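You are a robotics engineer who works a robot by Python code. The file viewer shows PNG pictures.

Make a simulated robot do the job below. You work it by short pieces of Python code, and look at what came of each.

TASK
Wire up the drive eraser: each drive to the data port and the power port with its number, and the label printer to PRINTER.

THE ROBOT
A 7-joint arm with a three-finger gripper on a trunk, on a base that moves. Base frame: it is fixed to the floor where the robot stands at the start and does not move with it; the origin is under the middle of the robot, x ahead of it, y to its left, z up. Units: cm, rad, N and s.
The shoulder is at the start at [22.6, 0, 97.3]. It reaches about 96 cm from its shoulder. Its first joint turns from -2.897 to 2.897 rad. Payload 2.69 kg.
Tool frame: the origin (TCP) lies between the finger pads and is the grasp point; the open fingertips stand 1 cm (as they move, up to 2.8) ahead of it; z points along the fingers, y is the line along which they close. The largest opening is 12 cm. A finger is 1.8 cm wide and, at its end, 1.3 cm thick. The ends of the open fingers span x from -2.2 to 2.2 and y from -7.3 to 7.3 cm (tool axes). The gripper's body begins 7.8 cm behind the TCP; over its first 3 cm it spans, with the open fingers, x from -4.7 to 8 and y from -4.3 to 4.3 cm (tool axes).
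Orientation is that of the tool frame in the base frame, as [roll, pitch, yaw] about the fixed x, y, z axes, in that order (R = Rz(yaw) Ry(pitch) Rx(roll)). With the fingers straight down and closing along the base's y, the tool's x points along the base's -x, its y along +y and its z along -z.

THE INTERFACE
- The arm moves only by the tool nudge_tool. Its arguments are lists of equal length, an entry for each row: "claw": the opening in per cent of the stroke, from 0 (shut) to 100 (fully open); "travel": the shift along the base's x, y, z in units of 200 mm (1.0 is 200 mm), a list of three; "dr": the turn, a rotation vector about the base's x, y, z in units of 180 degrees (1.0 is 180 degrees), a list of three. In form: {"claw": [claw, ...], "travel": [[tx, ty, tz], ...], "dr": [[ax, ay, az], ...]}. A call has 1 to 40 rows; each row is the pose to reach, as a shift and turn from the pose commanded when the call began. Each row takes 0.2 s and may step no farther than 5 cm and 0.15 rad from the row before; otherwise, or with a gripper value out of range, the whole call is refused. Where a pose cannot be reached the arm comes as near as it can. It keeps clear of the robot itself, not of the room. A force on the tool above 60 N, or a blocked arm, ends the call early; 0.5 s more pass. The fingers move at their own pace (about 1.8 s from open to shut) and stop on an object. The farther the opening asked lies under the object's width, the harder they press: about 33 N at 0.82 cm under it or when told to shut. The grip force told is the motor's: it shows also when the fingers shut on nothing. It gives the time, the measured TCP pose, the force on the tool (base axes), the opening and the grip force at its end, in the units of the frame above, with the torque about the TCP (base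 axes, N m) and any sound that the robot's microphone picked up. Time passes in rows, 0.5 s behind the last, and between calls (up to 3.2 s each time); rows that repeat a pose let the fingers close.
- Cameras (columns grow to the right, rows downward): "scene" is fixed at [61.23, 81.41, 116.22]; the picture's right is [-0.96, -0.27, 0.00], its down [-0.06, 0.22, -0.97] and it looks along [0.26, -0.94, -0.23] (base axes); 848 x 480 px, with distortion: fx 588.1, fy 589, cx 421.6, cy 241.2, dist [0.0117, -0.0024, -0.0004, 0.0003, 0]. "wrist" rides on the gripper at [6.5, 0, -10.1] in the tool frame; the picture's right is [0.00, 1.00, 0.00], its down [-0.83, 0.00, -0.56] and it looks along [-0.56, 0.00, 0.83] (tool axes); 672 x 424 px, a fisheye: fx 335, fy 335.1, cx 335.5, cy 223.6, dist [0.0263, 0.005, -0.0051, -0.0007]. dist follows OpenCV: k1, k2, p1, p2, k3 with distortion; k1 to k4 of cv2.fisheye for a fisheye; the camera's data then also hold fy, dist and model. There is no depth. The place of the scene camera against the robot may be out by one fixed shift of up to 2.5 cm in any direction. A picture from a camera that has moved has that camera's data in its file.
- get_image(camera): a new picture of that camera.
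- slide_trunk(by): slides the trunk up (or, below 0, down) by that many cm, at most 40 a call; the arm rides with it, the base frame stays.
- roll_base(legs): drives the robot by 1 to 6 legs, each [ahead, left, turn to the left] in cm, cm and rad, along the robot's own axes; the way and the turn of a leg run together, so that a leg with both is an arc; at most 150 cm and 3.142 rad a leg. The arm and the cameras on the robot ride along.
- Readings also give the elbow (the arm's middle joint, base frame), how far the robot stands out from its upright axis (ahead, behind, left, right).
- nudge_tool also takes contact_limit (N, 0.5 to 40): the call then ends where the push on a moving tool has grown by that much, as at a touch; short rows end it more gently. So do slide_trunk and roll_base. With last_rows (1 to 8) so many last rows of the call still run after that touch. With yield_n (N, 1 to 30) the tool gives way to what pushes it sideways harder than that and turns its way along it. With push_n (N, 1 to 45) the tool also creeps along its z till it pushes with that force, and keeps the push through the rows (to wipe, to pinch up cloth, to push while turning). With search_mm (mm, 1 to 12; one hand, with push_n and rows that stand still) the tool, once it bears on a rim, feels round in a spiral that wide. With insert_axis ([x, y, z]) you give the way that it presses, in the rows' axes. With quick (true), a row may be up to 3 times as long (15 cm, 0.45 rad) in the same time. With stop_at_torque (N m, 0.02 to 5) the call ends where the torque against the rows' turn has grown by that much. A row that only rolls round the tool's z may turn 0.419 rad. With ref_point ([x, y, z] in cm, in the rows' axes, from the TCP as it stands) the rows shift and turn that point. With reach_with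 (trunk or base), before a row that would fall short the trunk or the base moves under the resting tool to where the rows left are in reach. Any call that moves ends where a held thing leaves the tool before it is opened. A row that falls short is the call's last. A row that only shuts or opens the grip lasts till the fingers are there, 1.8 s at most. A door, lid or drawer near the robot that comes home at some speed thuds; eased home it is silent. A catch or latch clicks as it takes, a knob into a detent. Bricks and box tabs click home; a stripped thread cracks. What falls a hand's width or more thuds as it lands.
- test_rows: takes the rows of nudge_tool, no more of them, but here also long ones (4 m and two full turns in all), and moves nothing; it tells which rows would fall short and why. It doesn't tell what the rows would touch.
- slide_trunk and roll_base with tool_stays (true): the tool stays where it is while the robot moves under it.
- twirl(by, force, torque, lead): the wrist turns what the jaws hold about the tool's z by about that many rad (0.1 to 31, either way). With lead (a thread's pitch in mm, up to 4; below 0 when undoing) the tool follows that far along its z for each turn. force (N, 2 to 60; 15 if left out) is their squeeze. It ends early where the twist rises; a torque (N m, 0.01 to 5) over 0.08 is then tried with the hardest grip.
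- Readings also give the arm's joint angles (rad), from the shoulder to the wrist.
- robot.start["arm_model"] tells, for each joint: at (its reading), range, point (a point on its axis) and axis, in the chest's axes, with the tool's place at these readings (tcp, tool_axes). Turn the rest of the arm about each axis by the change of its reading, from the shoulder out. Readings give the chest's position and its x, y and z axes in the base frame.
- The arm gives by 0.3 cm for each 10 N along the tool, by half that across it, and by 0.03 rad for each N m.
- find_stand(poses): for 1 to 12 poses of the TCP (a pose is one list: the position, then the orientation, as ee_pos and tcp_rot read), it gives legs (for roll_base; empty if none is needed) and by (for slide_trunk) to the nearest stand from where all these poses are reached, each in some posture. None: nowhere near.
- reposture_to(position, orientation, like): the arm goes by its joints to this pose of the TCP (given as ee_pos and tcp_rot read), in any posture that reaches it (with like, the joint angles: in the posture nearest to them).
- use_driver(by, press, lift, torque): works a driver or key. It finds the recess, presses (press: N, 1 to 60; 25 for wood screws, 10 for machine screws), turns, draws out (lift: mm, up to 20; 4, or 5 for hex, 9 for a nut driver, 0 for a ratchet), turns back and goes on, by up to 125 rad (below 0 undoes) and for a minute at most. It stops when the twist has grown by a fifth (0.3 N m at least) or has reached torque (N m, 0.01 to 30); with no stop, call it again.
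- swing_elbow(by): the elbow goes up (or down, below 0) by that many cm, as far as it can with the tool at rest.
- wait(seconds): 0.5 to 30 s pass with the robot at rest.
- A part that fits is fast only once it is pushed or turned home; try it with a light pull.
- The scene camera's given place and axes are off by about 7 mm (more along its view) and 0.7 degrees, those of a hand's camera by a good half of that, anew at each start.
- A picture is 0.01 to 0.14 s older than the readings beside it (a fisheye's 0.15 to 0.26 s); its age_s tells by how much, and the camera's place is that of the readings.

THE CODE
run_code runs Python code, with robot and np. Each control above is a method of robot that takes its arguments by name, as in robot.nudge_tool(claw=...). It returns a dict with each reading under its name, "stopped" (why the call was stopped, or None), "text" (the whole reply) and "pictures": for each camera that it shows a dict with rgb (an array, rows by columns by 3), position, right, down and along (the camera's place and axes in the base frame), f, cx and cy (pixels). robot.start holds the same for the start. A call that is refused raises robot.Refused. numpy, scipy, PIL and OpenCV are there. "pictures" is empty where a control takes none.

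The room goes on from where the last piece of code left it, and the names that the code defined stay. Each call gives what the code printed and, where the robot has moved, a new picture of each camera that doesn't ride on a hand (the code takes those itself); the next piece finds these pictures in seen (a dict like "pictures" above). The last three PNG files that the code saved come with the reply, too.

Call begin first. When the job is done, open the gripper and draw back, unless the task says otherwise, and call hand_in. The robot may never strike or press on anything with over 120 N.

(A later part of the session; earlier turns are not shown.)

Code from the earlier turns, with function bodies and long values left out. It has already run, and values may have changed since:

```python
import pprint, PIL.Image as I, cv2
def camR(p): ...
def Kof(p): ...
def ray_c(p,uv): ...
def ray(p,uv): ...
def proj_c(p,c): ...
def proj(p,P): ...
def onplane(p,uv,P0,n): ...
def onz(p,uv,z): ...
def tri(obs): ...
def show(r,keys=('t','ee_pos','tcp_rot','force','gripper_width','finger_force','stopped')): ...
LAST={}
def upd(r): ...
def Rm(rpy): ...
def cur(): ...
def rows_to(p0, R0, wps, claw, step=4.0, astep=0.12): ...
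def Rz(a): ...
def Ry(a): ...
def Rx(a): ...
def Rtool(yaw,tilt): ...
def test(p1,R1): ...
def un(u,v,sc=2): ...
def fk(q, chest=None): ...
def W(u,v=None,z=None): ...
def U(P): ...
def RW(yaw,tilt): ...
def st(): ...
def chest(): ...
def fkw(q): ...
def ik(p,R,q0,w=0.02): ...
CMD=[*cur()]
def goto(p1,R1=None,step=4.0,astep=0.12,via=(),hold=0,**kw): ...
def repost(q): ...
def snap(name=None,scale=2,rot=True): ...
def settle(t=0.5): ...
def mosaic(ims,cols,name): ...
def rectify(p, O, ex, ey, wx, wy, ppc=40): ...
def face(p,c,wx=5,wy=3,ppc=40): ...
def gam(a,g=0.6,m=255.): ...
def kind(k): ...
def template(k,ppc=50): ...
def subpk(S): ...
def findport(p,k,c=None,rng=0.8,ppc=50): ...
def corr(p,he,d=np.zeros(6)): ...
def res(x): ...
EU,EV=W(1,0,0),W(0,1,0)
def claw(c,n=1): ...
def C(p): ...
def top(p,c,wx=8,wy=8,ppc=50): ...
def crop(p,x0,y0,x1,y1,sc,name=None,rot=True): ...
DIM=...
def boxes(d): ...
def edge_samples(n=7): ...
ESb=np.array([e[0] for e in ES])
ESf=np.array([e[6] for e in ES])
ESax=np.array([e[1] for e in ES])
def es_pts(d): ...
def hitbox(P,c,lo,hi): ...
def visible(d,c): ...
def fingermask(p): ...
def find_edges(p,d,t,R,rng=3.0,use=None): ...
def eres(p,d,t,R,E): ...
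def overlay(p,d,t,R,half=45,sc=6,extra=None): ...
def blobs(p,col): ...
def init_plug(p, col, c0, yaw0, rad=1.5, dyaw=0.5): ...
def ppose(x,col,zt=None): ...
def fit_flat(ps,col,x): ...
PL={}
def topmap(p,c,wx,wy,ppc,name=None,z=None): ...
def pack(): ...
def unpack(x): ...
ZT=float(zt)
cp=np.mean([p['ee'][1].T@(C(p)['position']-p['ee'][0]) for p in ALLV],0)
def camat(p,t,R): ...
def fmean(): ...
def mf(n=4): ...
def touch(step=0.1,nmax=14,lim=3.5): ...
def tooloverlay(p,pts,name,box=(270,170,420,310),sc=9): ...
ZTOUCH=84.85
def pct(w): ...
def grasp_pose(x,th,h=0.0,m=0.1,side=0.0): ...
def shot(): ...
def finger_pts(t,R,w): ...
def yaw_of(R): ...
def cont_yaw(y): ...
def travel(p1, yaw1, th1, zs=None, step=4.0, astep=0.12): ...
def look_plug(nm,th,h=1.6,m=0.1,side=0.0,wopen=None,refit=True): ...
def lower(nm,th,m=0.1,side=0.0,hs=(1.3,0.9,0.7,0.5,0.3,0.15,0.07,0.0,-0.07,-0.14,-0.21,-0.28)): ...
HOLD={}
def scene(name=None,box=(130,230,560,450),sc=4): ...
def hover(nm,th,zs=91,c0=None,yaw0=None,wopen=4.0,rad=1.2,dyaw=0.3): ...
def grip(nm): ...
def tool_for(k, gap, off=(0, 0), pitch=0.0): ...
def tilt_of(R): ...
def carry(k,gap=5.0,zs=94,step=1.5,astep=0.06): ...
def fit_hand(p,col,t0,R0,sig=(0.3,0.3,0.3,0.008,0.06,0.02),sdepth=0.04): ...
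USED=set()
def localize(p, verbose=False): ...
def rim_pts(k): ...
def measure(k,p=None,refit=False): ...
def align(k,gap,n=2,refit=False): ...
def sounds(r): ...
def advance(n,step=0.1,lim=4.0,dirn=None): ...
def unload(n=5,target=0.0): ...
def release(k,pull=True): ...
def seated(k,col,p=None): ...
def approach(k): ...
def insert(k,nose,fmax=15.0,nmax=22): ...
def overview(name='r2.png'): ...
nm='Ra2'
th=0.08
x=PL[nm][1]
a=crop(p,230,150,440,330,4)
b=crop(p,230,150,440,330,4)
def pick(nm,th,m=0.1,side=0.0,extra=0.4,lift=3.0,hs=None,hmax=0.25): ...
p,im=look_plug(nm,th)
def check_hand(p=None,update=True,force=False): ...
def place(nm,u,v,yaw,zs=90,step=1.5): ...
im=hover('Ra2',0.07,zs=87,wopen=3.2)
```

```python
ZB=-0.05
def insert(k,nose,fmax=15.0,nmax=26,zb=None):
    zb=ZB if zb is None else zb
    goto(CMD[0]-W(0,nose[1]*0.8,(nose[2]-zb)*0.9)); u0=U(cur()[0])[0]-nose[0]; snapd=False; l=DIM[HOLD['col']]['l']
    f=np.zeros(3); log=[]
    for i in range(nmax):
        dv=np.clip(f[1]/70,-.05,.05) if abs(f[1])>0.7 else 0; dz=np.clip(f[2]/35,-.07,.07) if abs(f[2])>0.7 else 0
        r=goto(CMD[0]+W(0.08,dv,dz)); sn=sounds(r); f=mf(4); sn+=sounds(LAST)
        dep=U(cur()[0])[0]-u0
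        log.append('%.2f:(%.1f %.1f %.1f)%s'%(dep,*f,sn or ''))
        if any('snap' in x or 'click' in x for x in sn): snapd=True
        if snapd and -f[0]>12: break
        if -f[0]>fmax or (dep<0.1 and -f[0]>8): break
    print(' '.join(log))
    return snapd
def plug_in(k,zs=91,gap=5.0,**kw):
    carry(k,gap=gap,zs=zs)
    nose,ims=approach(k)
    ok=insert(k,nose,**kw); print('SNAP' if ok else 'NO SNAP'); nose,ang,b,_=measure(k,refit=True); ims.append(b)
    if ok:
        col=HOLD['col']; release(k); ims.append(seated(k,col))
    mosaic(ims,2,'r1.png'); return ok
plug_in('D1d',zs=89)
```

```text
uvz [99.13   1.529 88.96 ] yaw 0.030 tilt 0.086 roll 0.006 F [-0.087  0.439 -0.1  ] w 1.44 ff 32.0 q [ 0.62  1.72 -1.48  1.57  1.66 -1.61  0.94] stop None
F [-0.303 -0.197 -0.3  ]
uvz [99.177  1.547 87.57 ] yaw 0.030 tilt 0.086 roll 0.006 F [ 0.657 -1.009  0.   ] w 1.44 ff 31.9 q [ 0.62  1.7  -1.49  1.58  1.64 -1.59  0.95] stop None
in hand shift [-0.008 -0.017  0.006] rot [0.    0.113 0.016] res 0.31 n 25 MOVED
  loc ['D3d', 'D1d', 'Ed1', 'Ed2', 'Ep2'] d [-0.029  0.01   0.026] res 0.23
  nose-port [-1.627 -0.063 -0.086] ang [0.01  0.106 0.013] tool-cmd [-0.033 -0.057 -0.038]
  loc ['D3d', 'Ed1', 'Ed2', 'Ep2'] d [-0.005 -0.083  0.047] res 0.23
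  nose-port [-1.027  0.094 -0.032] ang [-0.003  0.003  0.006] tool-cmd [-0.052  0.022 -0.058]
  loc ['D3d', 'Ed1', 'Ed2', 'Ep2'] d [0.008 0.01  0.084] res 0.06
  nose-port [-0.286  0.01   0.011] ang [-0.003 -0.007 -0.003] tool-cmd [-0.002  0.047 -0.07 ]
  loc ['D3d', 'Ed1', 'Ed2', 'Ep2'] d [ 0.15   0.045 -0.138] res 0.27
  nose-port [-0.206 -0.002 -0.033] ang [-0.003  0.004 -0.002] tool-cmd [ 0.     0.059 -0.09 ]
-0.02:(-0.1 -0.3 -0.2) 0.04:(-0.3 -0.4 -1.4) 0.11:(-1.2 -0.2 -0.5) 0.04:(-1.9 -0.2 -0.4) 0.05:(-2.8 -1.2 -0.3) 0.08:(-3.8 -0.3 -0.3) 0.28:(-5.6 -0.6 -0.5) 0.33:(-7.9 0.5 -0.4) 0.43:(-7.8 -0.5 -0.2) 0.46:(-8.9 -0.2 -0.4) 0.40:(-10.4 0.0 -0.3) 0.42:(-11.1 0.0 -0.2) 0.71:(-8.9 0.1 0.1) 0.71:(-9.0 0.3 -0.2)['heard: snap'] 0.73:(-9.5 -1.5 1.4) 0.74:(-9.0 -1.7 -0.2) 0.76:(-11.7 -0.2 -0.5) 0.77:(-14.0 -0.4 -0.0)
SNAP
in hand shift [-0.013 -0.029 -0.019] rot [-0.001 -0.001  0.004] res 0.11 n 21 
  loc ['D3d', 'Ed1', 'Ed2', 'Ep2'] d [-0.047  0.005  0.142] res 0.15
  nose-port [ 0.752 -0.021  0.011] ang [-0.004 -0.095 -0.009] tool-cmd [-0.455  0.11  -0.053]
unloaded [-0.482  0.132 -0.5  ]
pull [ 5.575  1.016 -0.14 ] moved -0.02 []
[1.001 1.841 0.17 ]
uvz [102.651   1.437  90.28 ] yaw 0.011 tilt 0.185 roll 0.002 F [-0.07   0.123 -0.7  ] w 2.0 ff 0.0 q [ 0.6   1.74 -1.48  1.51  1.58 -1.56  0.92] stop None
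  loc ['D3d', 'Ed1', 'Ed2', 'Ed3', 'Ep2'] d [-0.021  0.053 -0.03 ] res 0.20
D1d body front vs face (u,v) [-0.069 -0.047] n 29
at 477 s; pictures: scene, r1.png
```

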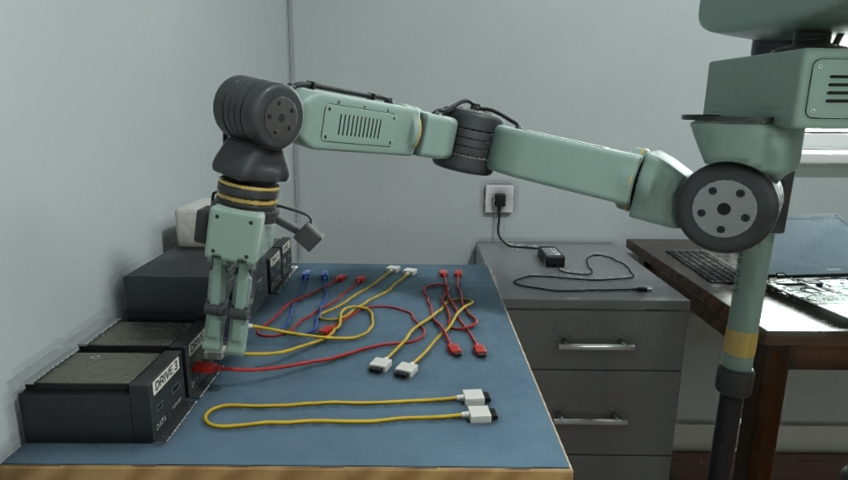

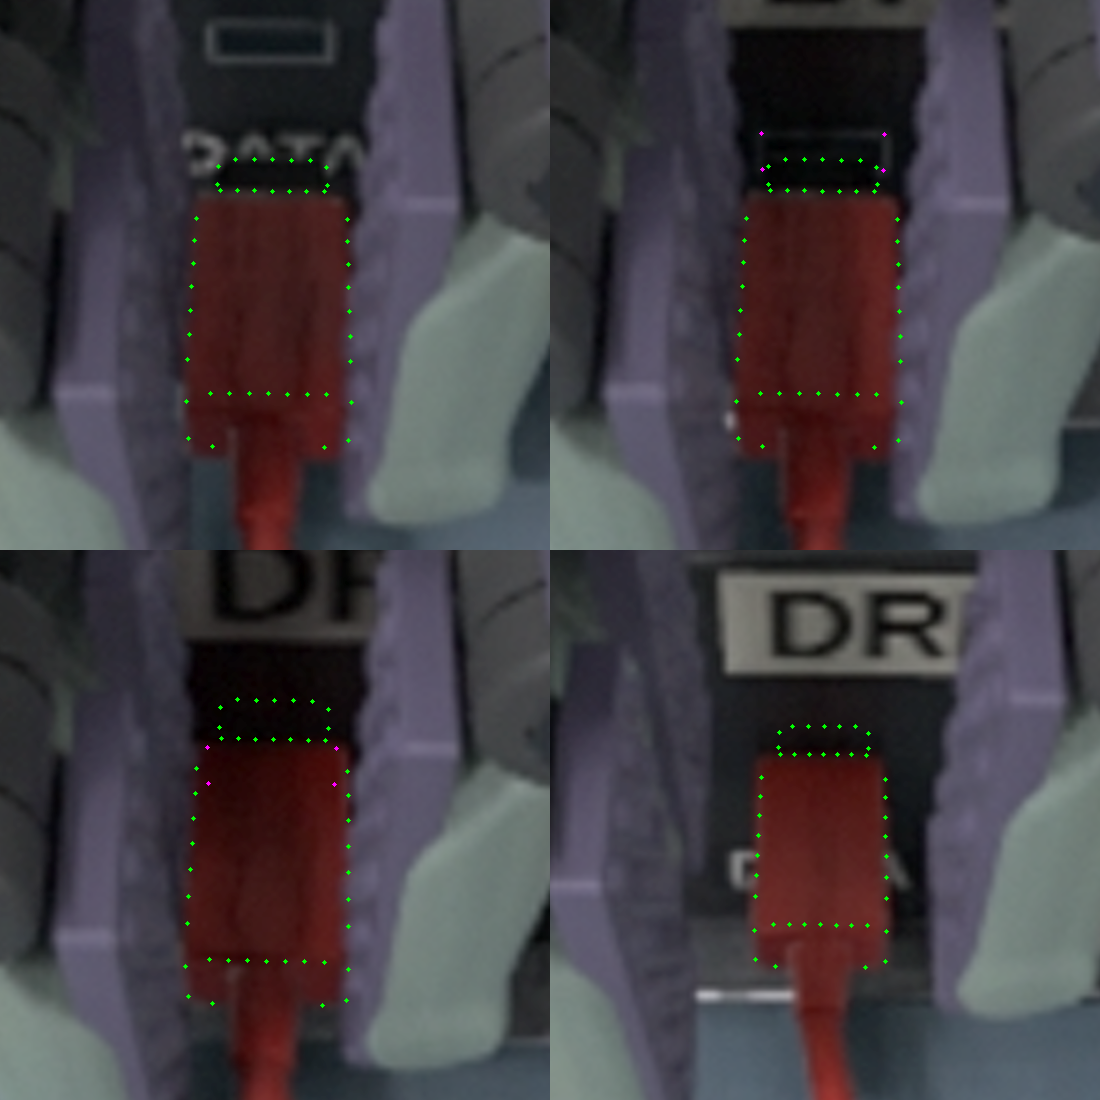

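```python
def check_hand(p=None,update=True,force=False):
    p=p or shot(); col=HOLD['col']; q=camat(p,np.zeros(3),np.eye(3))
    t,R,x,e,n,im=fit_hand(p,col,HOLD['t0'],HOLD['R0'])
    # silhouette check along the axis, against the pose as gripped
    use=(ESb==0)&(ESax==1)&(((ESf[:,0]==1)&(ESf[:,2]==1))|((ESf[:,0]==0)&(ESf[:,2]==0)))
    E=find_edges(q,DIM[col],HOLD['t0'],HOLD['R0'],4,use); uv=proj(q,HOLD['t0']+es_pts(DIM[col])[E[:,0].astype(int)]@HOLD['R0'].T)
    dy=E[:,2]-uv[:,1]; fr=ESf[E[:,0].astype(int),0]==1
    a=np.median(dy[fr]) if fr.any() else 0; b=np.median(dy[~fr]) if (~fr).any() else 0
    if 'ref' not in HOLD: HOLD['ref']=(a,b) if max(abs(a),abs(b))<1.2 else (0,0)
    a-=HOLD['ref'][0]; b-=HOLD['ref'][1]
    big=force or max(abs(a),abs(b))>1.3
    print('in hand shift',x[:3],'rot',x[3:],'res %.2f n %d'%(e,n),'edges %.1f %.1f'%(a,b),'MOVED' if big else '')
    HOLD['big']=big
    if update:
        if big: HOLD['t'],HOLD['R']=t,R
        else: HOLD['t']=HOLD['t0']+HOLD['R0']@[0,x[1],0]; HOLD['R']=HOLD['R0']@Rz(x[5])
    return overlay(q,DIM[col],HOLD['t'],HOLD['R'],half=55,sc=5)
def release(k,pull=True):
    print('unloaded',unload()); u0=U(cur()[0])[0]
    if pull:
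        for i in range(5):
            goto(CMD[0]-0.035*EU); f=mf(4); sn=sounds(LAST)
            if f[0]>1.8: break
        print('pull',f,'moved %.2f'%(U(cur()[0])[0]-u0),sn)
        goto(CMD[0]+(0.035*(i+1))*EU)
        for i in range(5):
            goto(CMD[0]+0.07*EU); f=mf(4)
            if f[0]<-10: break
        print('re-pressed',f,'unloaded',unload(target=-1.0))
    claw(pct(DIM[HOLD['col']]['W']+0.6),2); USED.add(k)
    goto(CMD[0]+W(-0.25,0,0.0)); goto(CMD[0]+W(-0.1,0,1.6),step=0.6); goto(CMD[0]+W(-1.5,0,1.5),step=1); st()
goto(CMD[0]+W(-3,0,2))
im=hover('Ra1',0.07,zs=91,c0=(94,-15.7),yaw0=1.27,wopen=5.0); I.fromarray(im).save('r1.png'); snap('r2.png');
```

```text
Ra1 guess [ 94.354 -14.559   1.27 ] init [ 95.472 -14.663   1.17 ] 0.92 fit [ 95.445 -14.765   1.152] res 0.30 n 41
Ra1 was [ 95.445 -14.765   1.152] now [ 95.297 -14.83    1.166] res 0.30 n 37
uvz [ 94.416 -17.16   86.9  ] yaw 1.153 tilt 0.076 roll 0.008 F [-0.342 -0.114  0.1  ] w 4.97 ff 0.1 q [ 1.06  1.57 -1.4   1.73  1.64 -1.67 -0.47] stop None
at 483 s; pictures: scene, r1.png, r2.png
```

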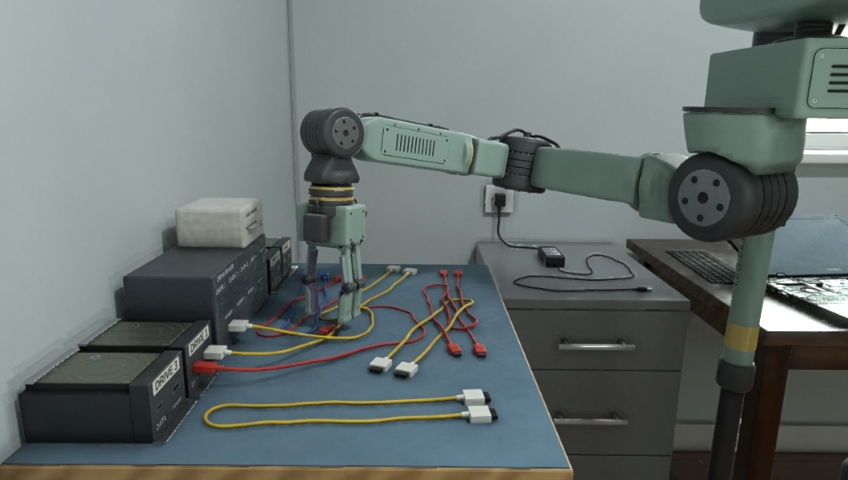

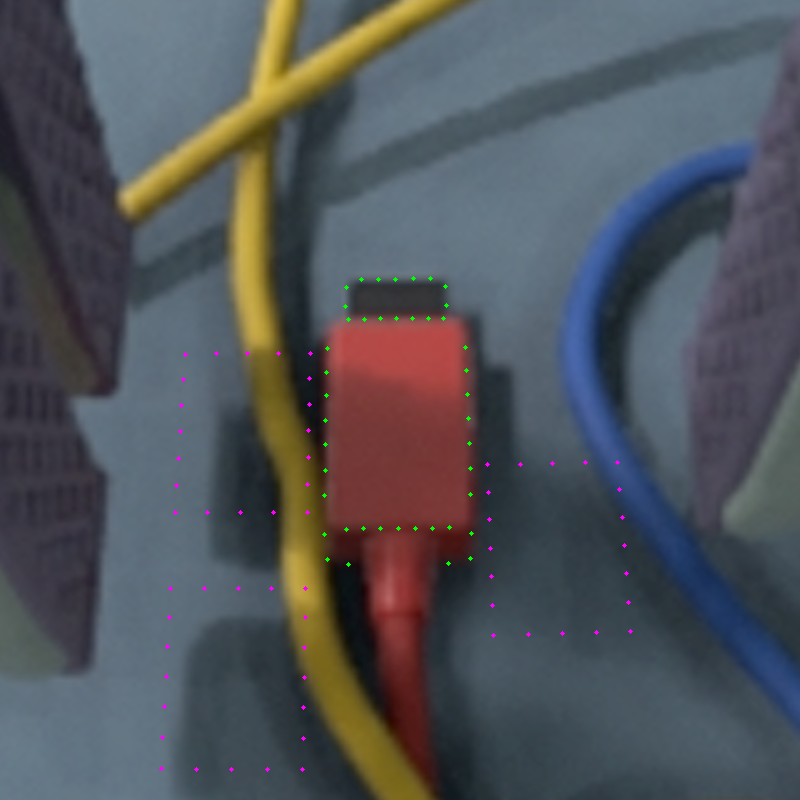

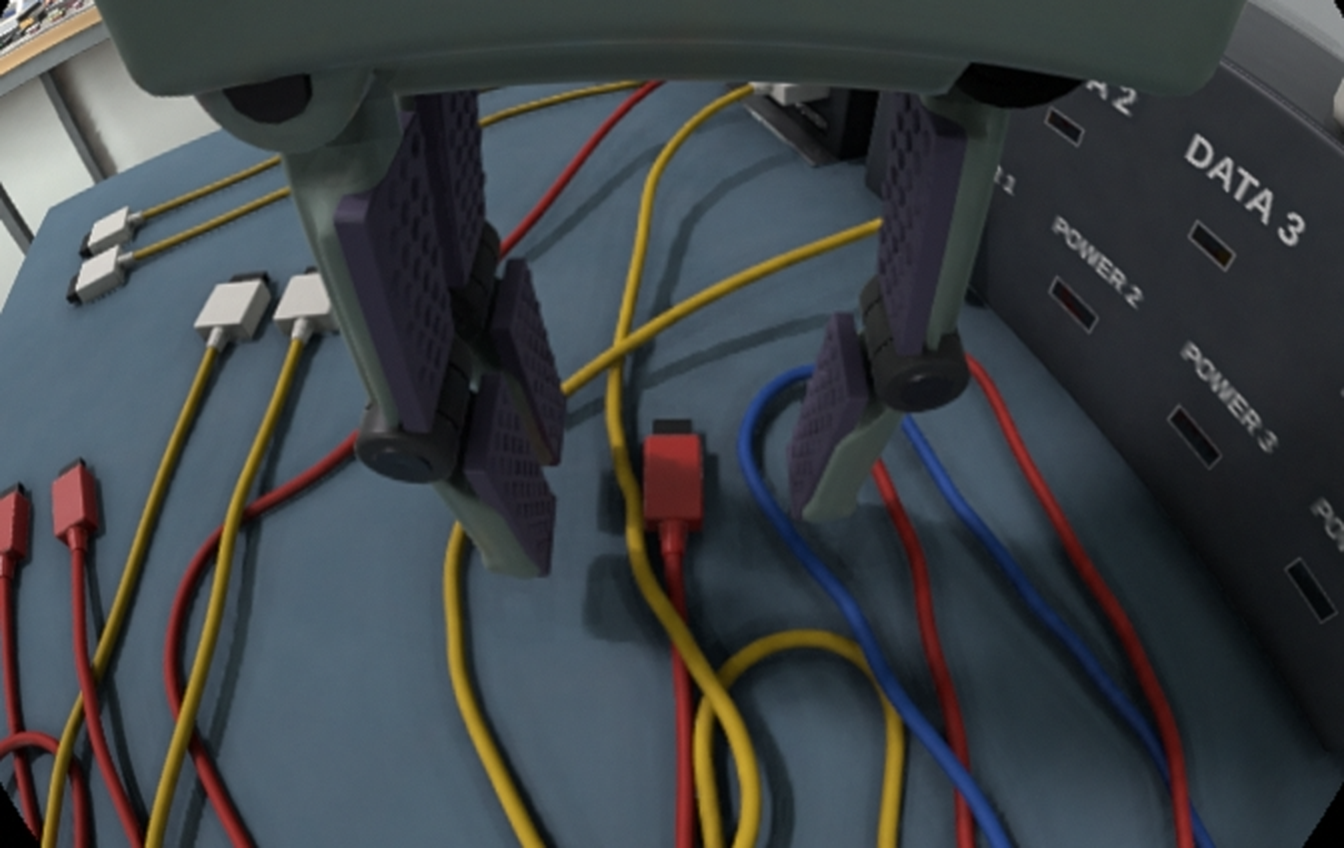

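```python
nm='Ra1'; th=0.02
goto(*grasp_pose(PL[nm][1],th,1.8)); claw(pct(1.6))
h,f=lower(nm,th,0.1,-0.08,hs=(1.3,1.0,0.85,0.7,0.6,0.5,0.42,0.35,0.28,0.2,0.12,0.05,0,-0.07))
p,im=look_plug(nm,th); I.fromarray(im).save('r1.png'); st()
```

```text
touch at h=0.50 [ 0.409 -1.387  1.83 ]
Ra1 was [ 95.297 -14.83    1.166] now [ 95.36  -14.856   1.2  ] res 0.13 n 33
uvz [ 94.405 -17.011  85.36 ] yaw 1.162 tilt 0.030 roll 0.003 F [-1.035 -0.754  2.2  ] w 1.6 ff 0.2 q [ 1.04  1.57 -1.44  1.73  1.6  -1.68 -0.46] stop None
at 495 s; pictures: scene, r1.png
```

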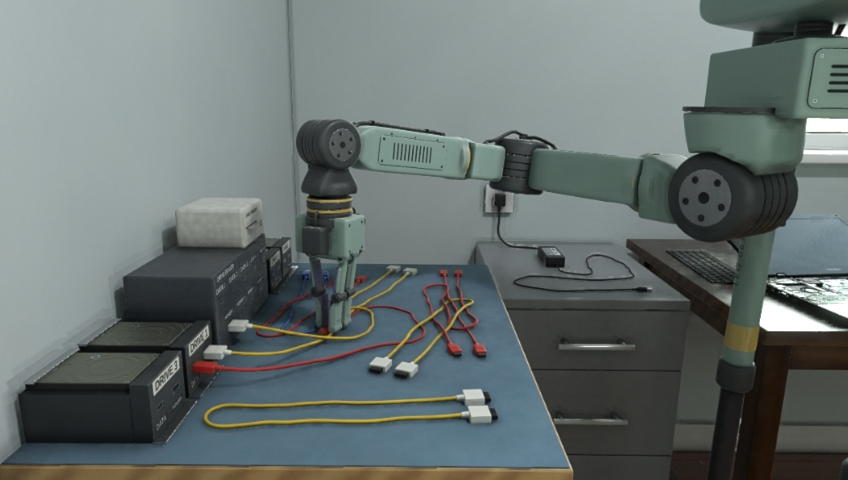

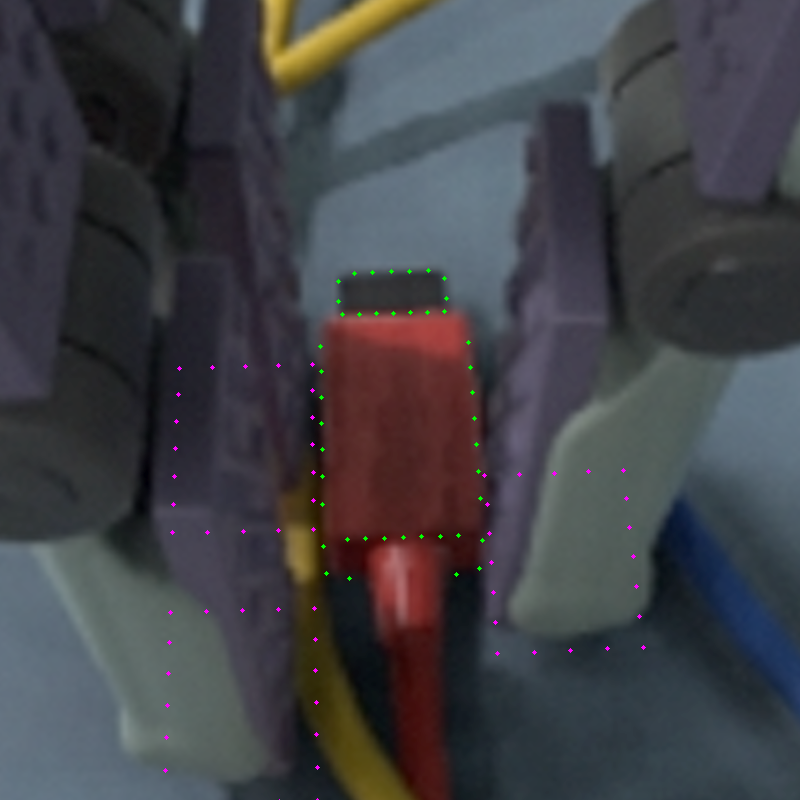

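```python
goto(*grasp_pose(PL[nm][1],th,0.47,0.12,0.0)); print(mf())
a=grip(nm)
goto(CMD[0]+[0,0,0.6],step=0.2); goto(CMD[0]+[0,0,1.6],step=0.4); st(); b=check_hand()
mosaic([a,b],2,'r1.png'); snap('r2.png');
```

```text
[-0.077  0.363  2.14 ]
uvz [ 94.415 -17.014  85.33 ] yaw 1.196 tilt 0.027 roll 0.005 F [ 0.526 -0.351  2.7  ] w 0.0 ff 26.8 q [ 1.03  1.56 -1.44  1.72  1.6  -1.68 -0.5 ] stop None
gripped [ 95.143 -14.873   1.279] f [ 0.435 -0.191  3.09 ] in tool [-2.316  0.159  2.832] res 0.08 n 8
uvz [ 94.324 -17.082  87.45 ] yaw 1.196 tilt 0.026 roll 0.006 F [ 0.193 -0.053  0.7  ] w 0.0 ff 26.8 q [ 1.03  1.6  -1.41  1.71  1.64 -1.7  -0.5 ] stop None
in hand shift [ 0.001 -0.003  0.001] rot [ 0.    -0.001  0.004] res 0.11 n 9 edges 0.0 0.0
at 503 s; pictures: scene, r1.png, r2.png
```

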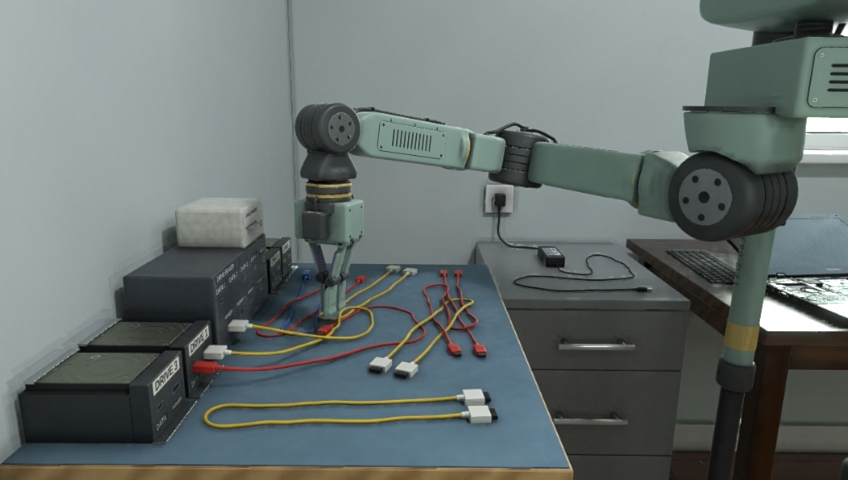

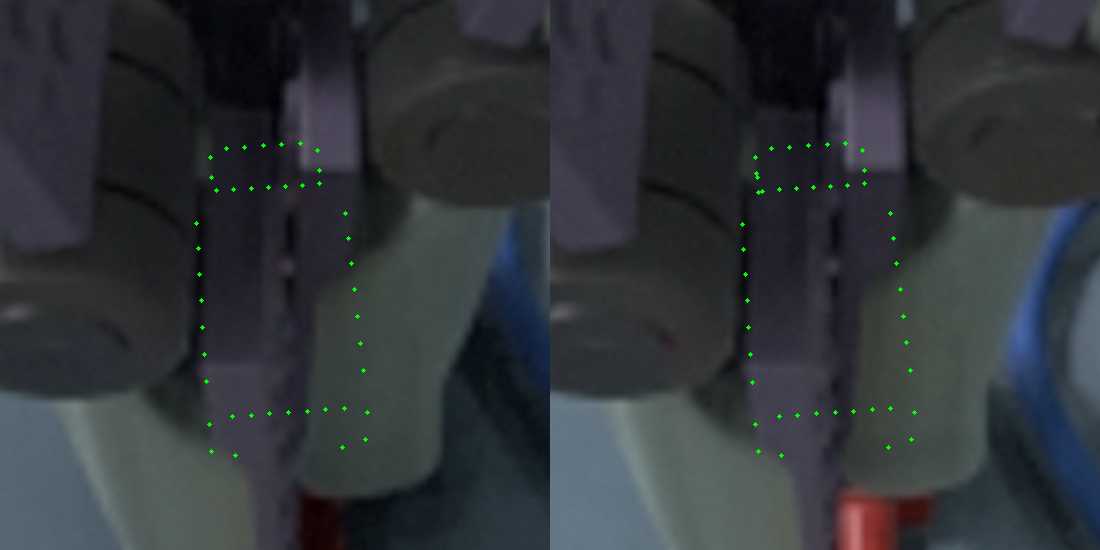

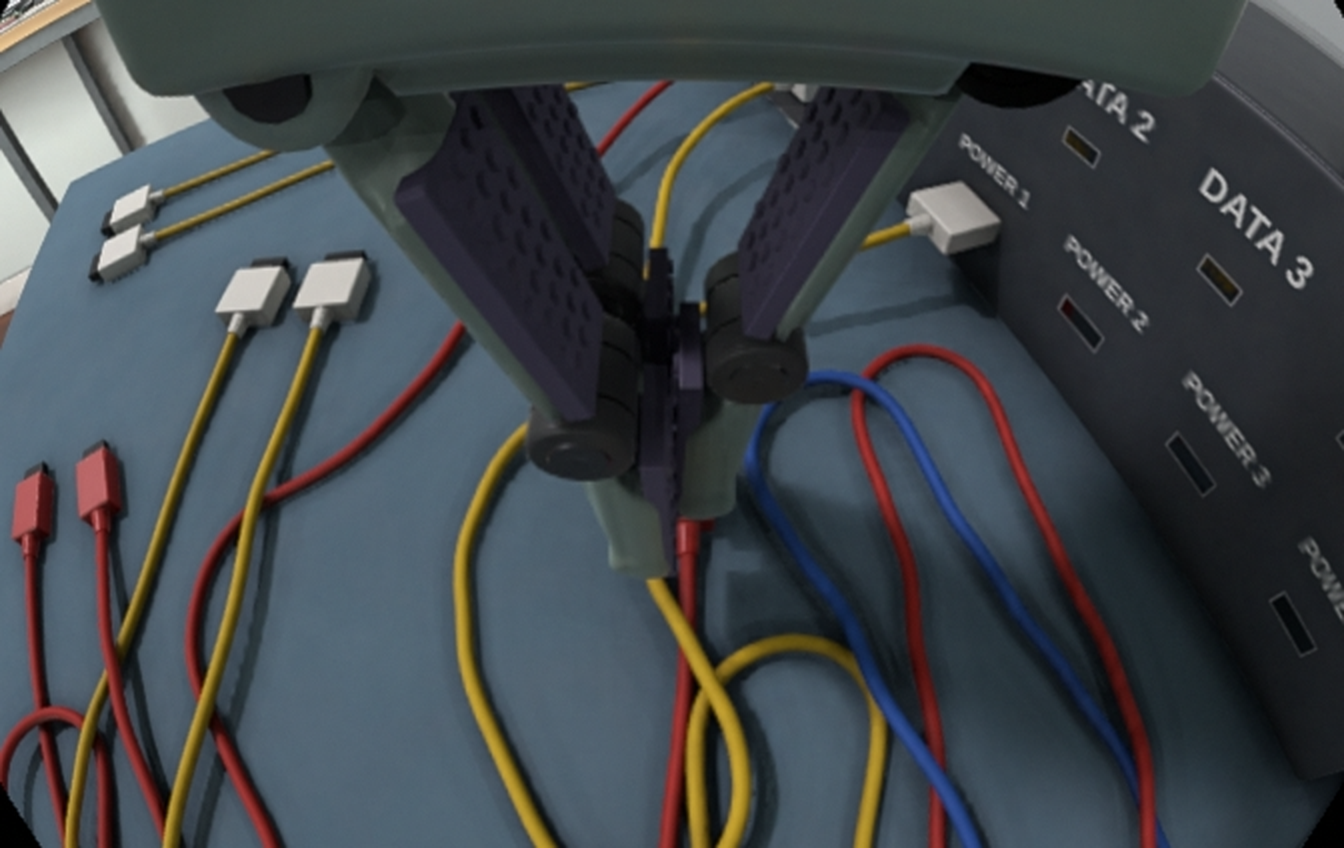

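```python
HOLD.clear(); goto(CMD[0]+[0,0,2]); claw(100)
travel(W(88,-20,92),0.0,-0.05,zs=92); p=shot(); topmap(p['world'],(91,-20),34,20,50,'r1.png',z=ZT+0.3);
```

```text
at 509 s; pictures: scene, r1.png
```

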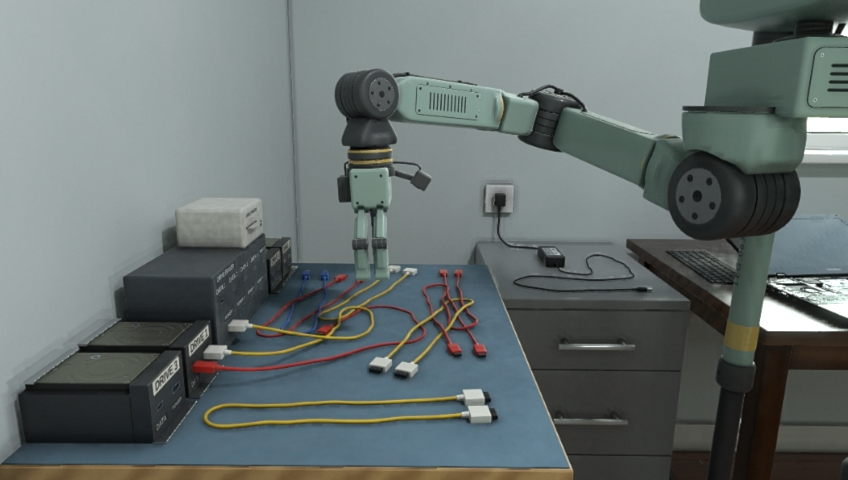

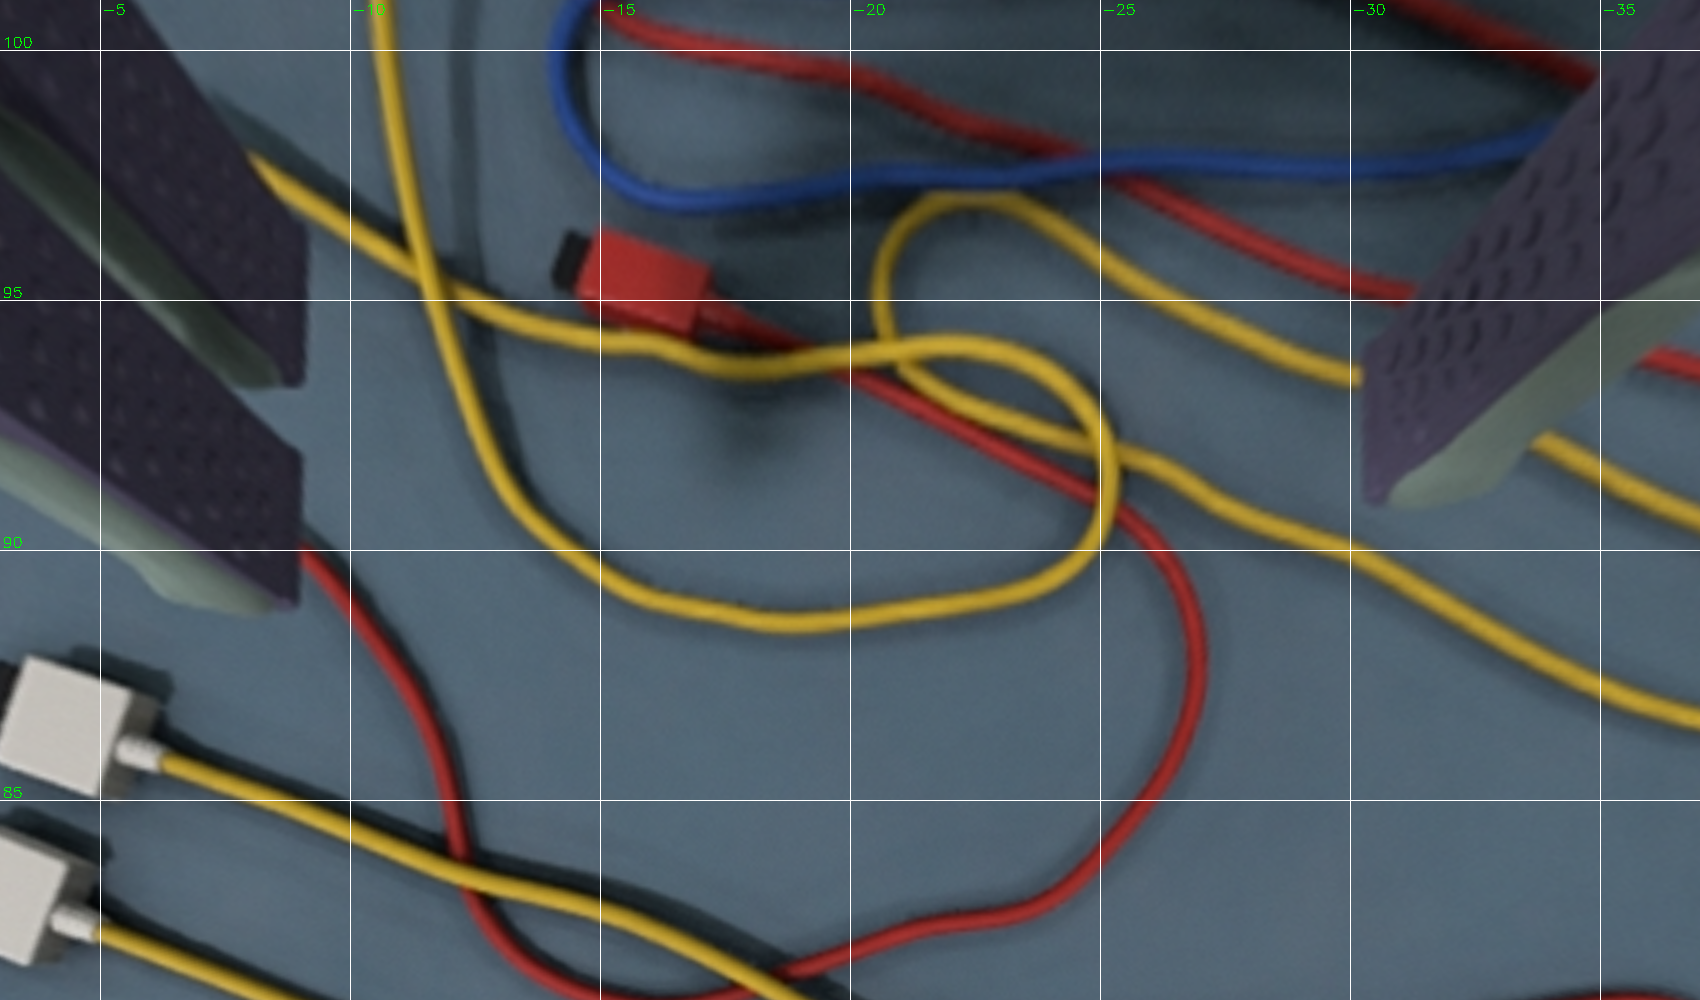

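```python
def pinch(u,v,yaw,wopen=1.6,zs=90,wgrip=0.1,hmin=0.05):
    claw(pct(wopen)); travel(W(u,v,ZTOUCH+2.0),yaw,0.0,zs=zs)
    for h in (1.0,0.6,0.4,0.25,0.15,0.08,0.0,-0.08):
        goto(W(u,v,ZTOUCH+h)); f=mf(4)
        if f[2]>1.0 or h<=hmin: break
    print('pinch h',h,f)
    if f[2]>1: goto(CMD[0]+[0,0,f[2]/40+0.04])
    p=shot(); claw(pct(wgrip),2); st(); return crop(p,230,150,440,330,3)
a=pinch(88.8,-21,1.72)
goto(CMD[0]+[0,0,2.5],step=0.5); print(mf())
goto(W(85.5,-17.5,ZTOUCH+2.5),RW(0.8,0),step=0.7,astep=0.08); print(mf())
goto(W(85.5,-17.5,ZTOUCH+0.7),step=0.5); print(mf()); claw(pct(1.8),2); goto(CMD[0]+[0,0,4],step=1)
claw(100); travel(W(88,-20,92),0.0,-0.05,zs=92); p=shot(); topmap(p['world'],(91,-20),34,20,50,'r1.png',z=ZT+0.3);
```

```text
pinch h 0.0 [-0.161 -0.174  0.05 ]
uvz [ 88.863 -20.867  84.91 ] yaw 1.723 tilt 0.005 roll 0.009 F [ 0.087 -0.439 -0.3  ] w 0.24 ff 28.0 q [ 1.21  1.57 -1.46  1.89  1.62 -1.68 -1.03] stop None
[-0.006 -0.175  0.26 ]
[ 0.28   0.152 -0.07 ]
[-0.144  0.081  0.19 ]
at 542 s; pictures: scene, r1.png
```

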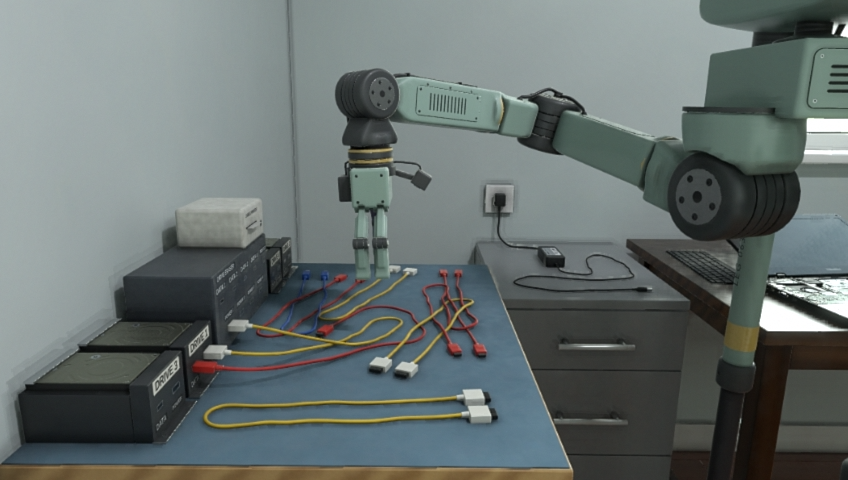

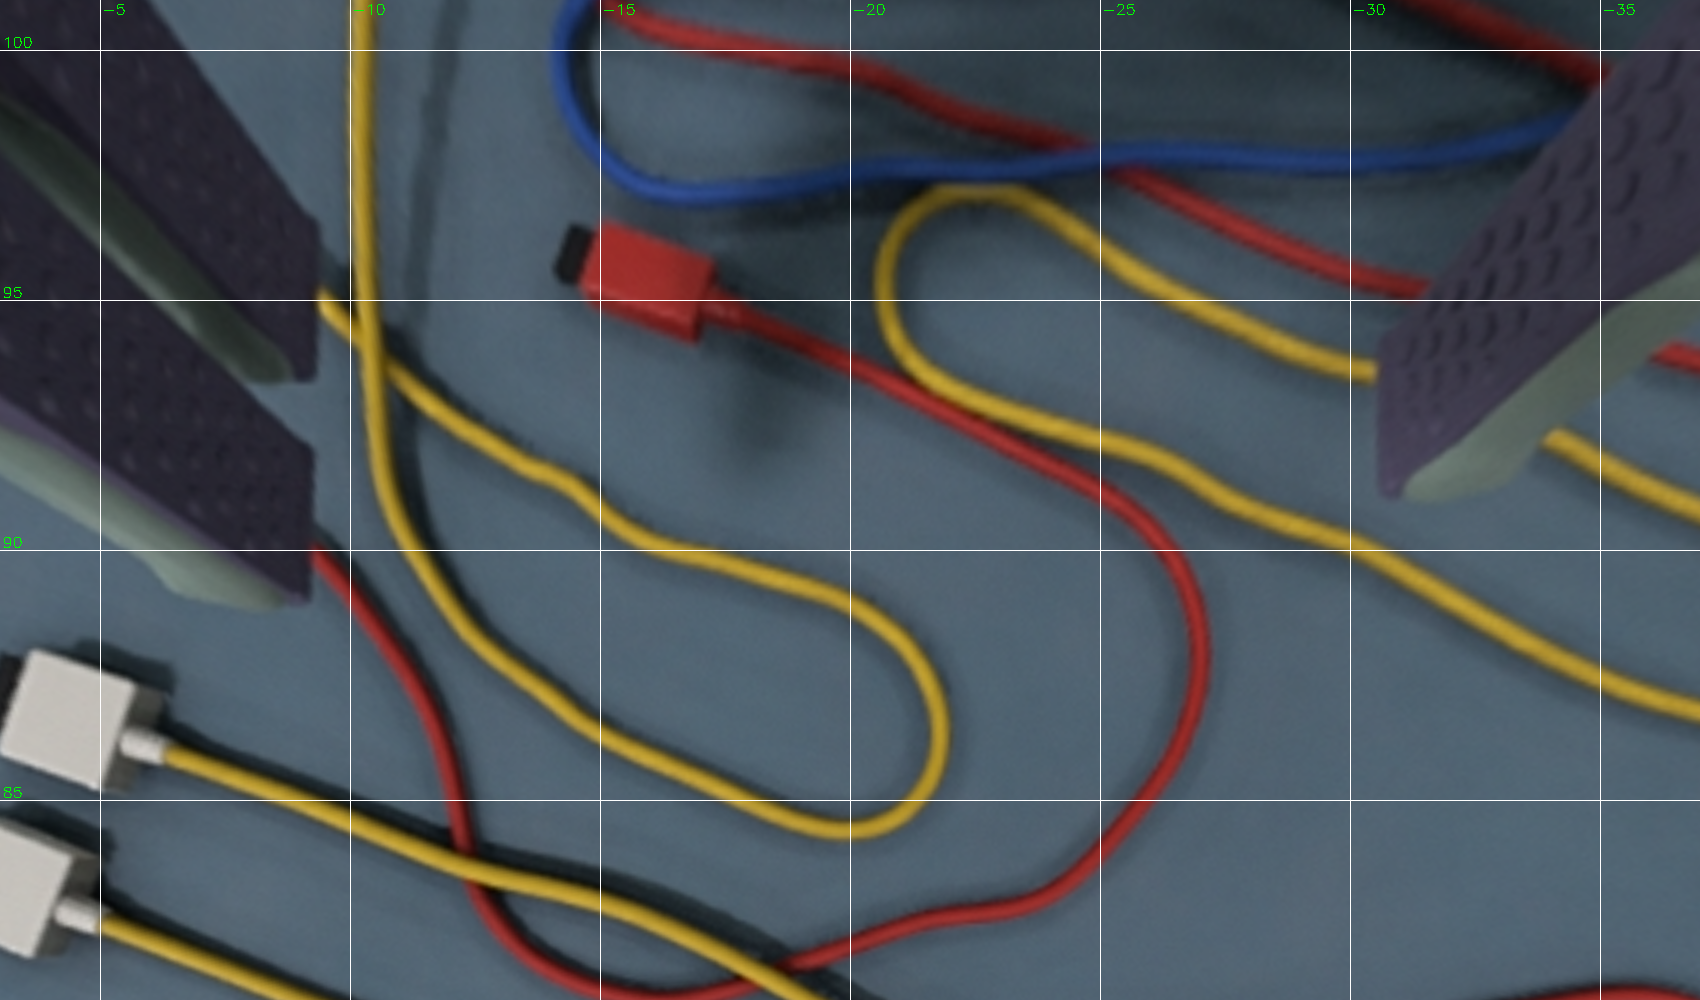

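```python
nm='Ra1'; th=0.07
im=hover(nm,th,zs=91,c0=(95,-16),yaw0=1.2,wopen=3.2); I.fromarray(im).save('r1.png')
mosaic(pick(nm,th,m=0.08,extra=0.35),2,'r2.png')
```

```text
Ra1 guess [ 95.433 -14.886   1.2  ] init [ 95.602 -14.617   1.22 ] 0.87 fit [ 95.583 -14.742   1.229] res 0.18 n 40
Ra1 was [ 95.583 -14.742   1.229] now [ 95.54  -14.777   1.211] res 0.32 n 42
uvz [ 94.857 -17.104  86.43 ] yaw 1.227 tilt 0.073 roll 0.007 F [0.  0.  0.5] w 3.15 ff 0.1 q [ 1.05  1.6  -1.44  1.71  1.66 -1.64 -0.55] stop None
touch at h=-0.07 [-0.276  0.583  1.07 ]
Ra1 was [ 95.54  -14.777   1.211] now [ 95.499 -14.806   1.238] res 0.27 n 36
uvz [ 94.631 -17.094  84.91 ] yaw 1.238 tilt 0.073 roll 0.008 F [ 0.412 -0.009  0.9  ] w 1.4 ff 31.4 q [ 1.06  1.57 -1.45  1.72  1.63 -1.63 -0.56] stop None
gripped [ 95.492 -14.793   1.207] f [-0.218 -0.075  0.27 ] in tool [-2.406 -0.042  2.598] res 0.22 n 39
uvz [ 94.76  -17.191  87.98 ] yaw 1.237 tilt 0.073 roll 0.008 F [ 0.482 -0.132 -0.2  ] w 1.4 ff 31.5 q [ 1.05  1.61 -1.41  1.7   1.68 -1.66 -0.56] stop None
in hand shift [-0.004 -0.014  0.005] rot [0.    0.026 0.01 ] res 0.16 n 38 edges 0.0 0.0
at 571 s; pictures: scene, r1.png, r2.png
```

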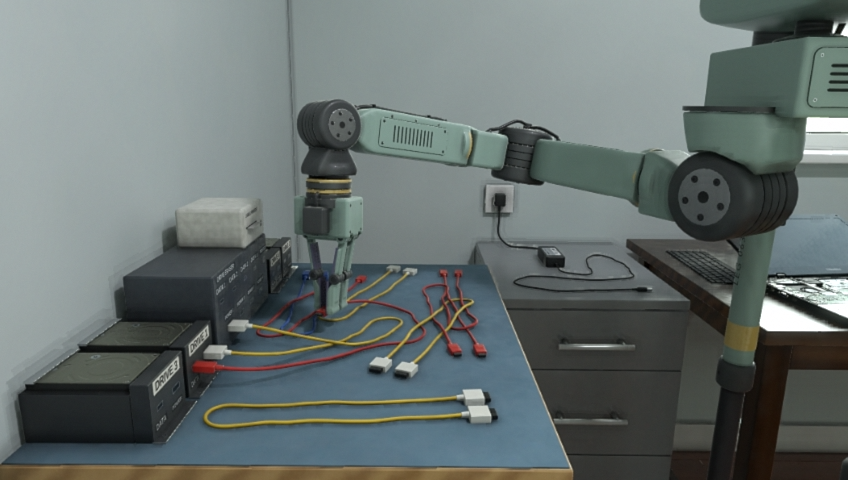

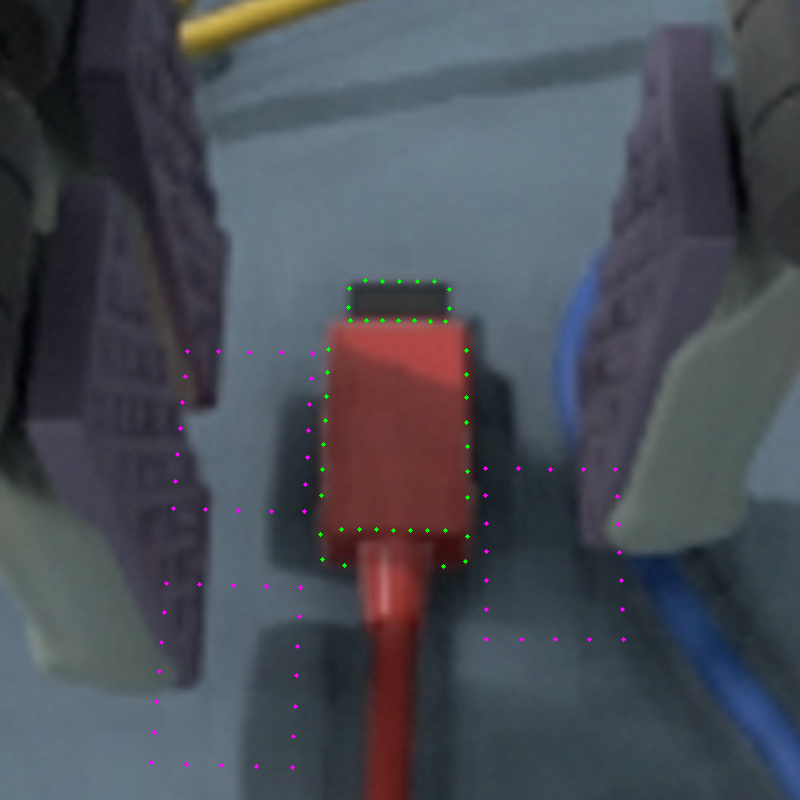

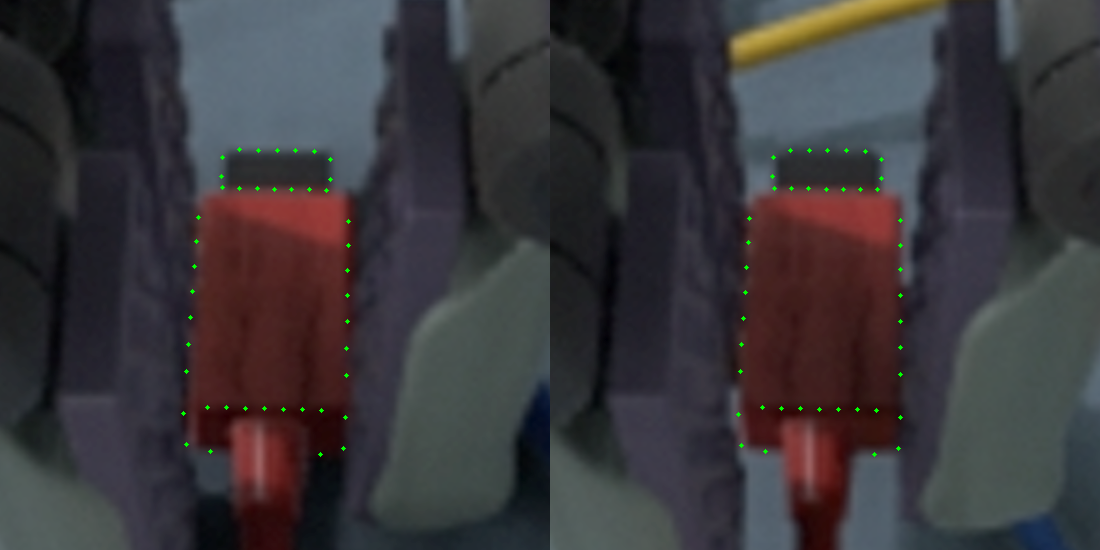

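```python
def plug_in(k,zs=91,gap=5.0,docarry=True,**kw):
    if docarry: carry(k,gap=gap,zs=zs)
    im=check_hand()
    if HOLD['big'] and docarry: I.fromarray(im).save('r1.png'); print('plug moved in hand - review'); return False
    nose,ims=approach(k)
    ok=insert(k,nose,**kw); print('SNAP' if ok else 'NO SNAP'); nose,ang,b,_=measure(k); ims.append(b)
    if ok:
        col=HOLD['col']; release(k); ims.append(seated(k,col)); HOLD.clear()
    mosaic(ims,2,'r1.png'); return ok
def approach(k):
    goto(*tool_for(k,1.6),step=1.0); a=check_hand(update=False); align(k,1.0,1); align(k,0.35,1); align(k,0.2,1)
    nose,ang,b,_=measure(k); return nose,[a,b]
plug_in('Ed1',zs=92)
```

```text
uvz [99.025 -8.871 91.83 ] yaw 0.024 tilt 0.080 roll 0.006 F [0.43  0.815 0.   ] w 1.4 ff 30.9 q [ 0.83  1.76 -1.46  1.59  1.71 -1.62  0.77] stop None
F [ 0.139 -0.173 -0.47 ]
uvz [98.949 -8.882 91.67 ] yaw 0.026 tilt 0.080 roll 0.006 F [-0.123 -0.07  -0.2  ] w 1.4 ff 31.0 q [ 0.83  1.76 -1.46  1.6   1.71 -1.61  0.77] stop None
in hand shift [-0.021 -0.015 -0.009] rot [-0.     0.054  0.005] res 0.38 n 26 edges 0.3 0.2 
in hand shift [-0.019 -0.03  -0.006] rot [-0.     0.057  0.007] res 0.33 n 29 edges 0.2 -0.2 
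  loc ['D3d', 'D3p', 'Ed1', 'Ed2', 'Ed3', 'Ed4', 'Epr', 'Ep2', 'Ep3', 'Ep4'] d [ 0.003 -0.07   0.015] res 0.40
  nose-port [-1.541  0.157 -0.112] ang [ 0.008 -0.006 -0.003] tool-cmd [ 0.044  0.15  -0.133]
  loc ['D3p', 'Ed2', 'Ed3', 'Ed4', 'Epr', 'Ep2', 'Ep3', 'Ep4'] d [-0.055 -0.027 -0.046] res 0.34
  nose-port [-0.977  0.02   0.023] ang [ 0.     0.001 -0.003] tool-cmd [ 0.068  0.178 -0.108]
  loc ['D3p', 'Ed2', 'Ed3', 'Ed4', 'Epr', 'Ep2', 'Ep3', 'Ep4'] d [-0.025  0.07   0.035] res 0.19
  nose-port [-0.282  0.037 -0.099] ang [-0.001  0.001  0.006] tool-cmd [ 0.138  0.197 -0.205]
  loc ['D3p', 'Ed2', 'Ed3', 'Ed4', 'Epr', 'Ep2', 'Ep3', 'Ep4'] d [-0.092  0.05   0.053] res 0.36
  nose-port [-0.289 -0.091  0.127] ang [-0.    -0.001 -0.003] tool-cmd [ 0.047  0.115 -0.081]
-0.26:(0.1 -0.1 -0.2) -0.26:(0.1 0.1 -0.2) -0.02:(0.3 0.2 -0.6) -0.02:(-0.2 0.2 -0.4) 0.04:(-1.0 -0.2 -0.4) 0.09:(-2.2 -0.2 0.1) 0.16:(-3.4 -0.1 0.1) 0.16:(-3.5 0.0 -0.5) 0.35:(-7.6 -0.1 -0.1) 0.37:(-8.9 1.2 -0.5) 0.39:(-8.3 0.5 -0.4) 0.38:(-9.8 0.1 0.0) 0.38:(-9.8 0.2 -0.1) 0.43:(-12.0 1.4 1.3) 0.56:(-8.9 0.9 -0.2)['heard: snap'] 0.58:(-9.1 -0.6 -0.3) 0.81:(-9.3 -0.5 -0.2) 0.83:(-12.3 -0.9 -0.2)
SNAP
  loc ['D3p', 'Ed2', 'Ed3', 'Ed4', 'Epr', 'Ep2', 'Ep3', 'Ep4'] d [ 0.069  0.099 -0.105] res 0.16
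  nose-port [ 0.774 -0.006 -0.054] ang [-0.001  0.013 -0.002] tool-cmd [-0.297  0.081 -0.095]
unloaded [-2.368  0.098  0.07 ]
pull [ 2.588  0.402 -0.3  ] moved -0.01 []
re-pressed [-8.706 -0.979  0.01 ] unloaded [-0.714  0.081 -0.43 ]
uvz [102.952  -8.991  94.81 ] yaw 0.024 tilt 0.073 roll 0.006 F [0.561 0.158 0.5  ] w 2.0 ff 0.0 q [ 0.73  1.8  -1.45  1.38  1.73 -1.67  0.66] stop None
  loc ['Ed2', 'Ed3', 'Ed4', 'Epr', 'Ep2'] d [-0.054  0.041  0.025] res 0.11
Ed1 body front vs face (u,v) [ 0.013 -0.033] n 27
at 631 s; pictures: scene, r1.png
```

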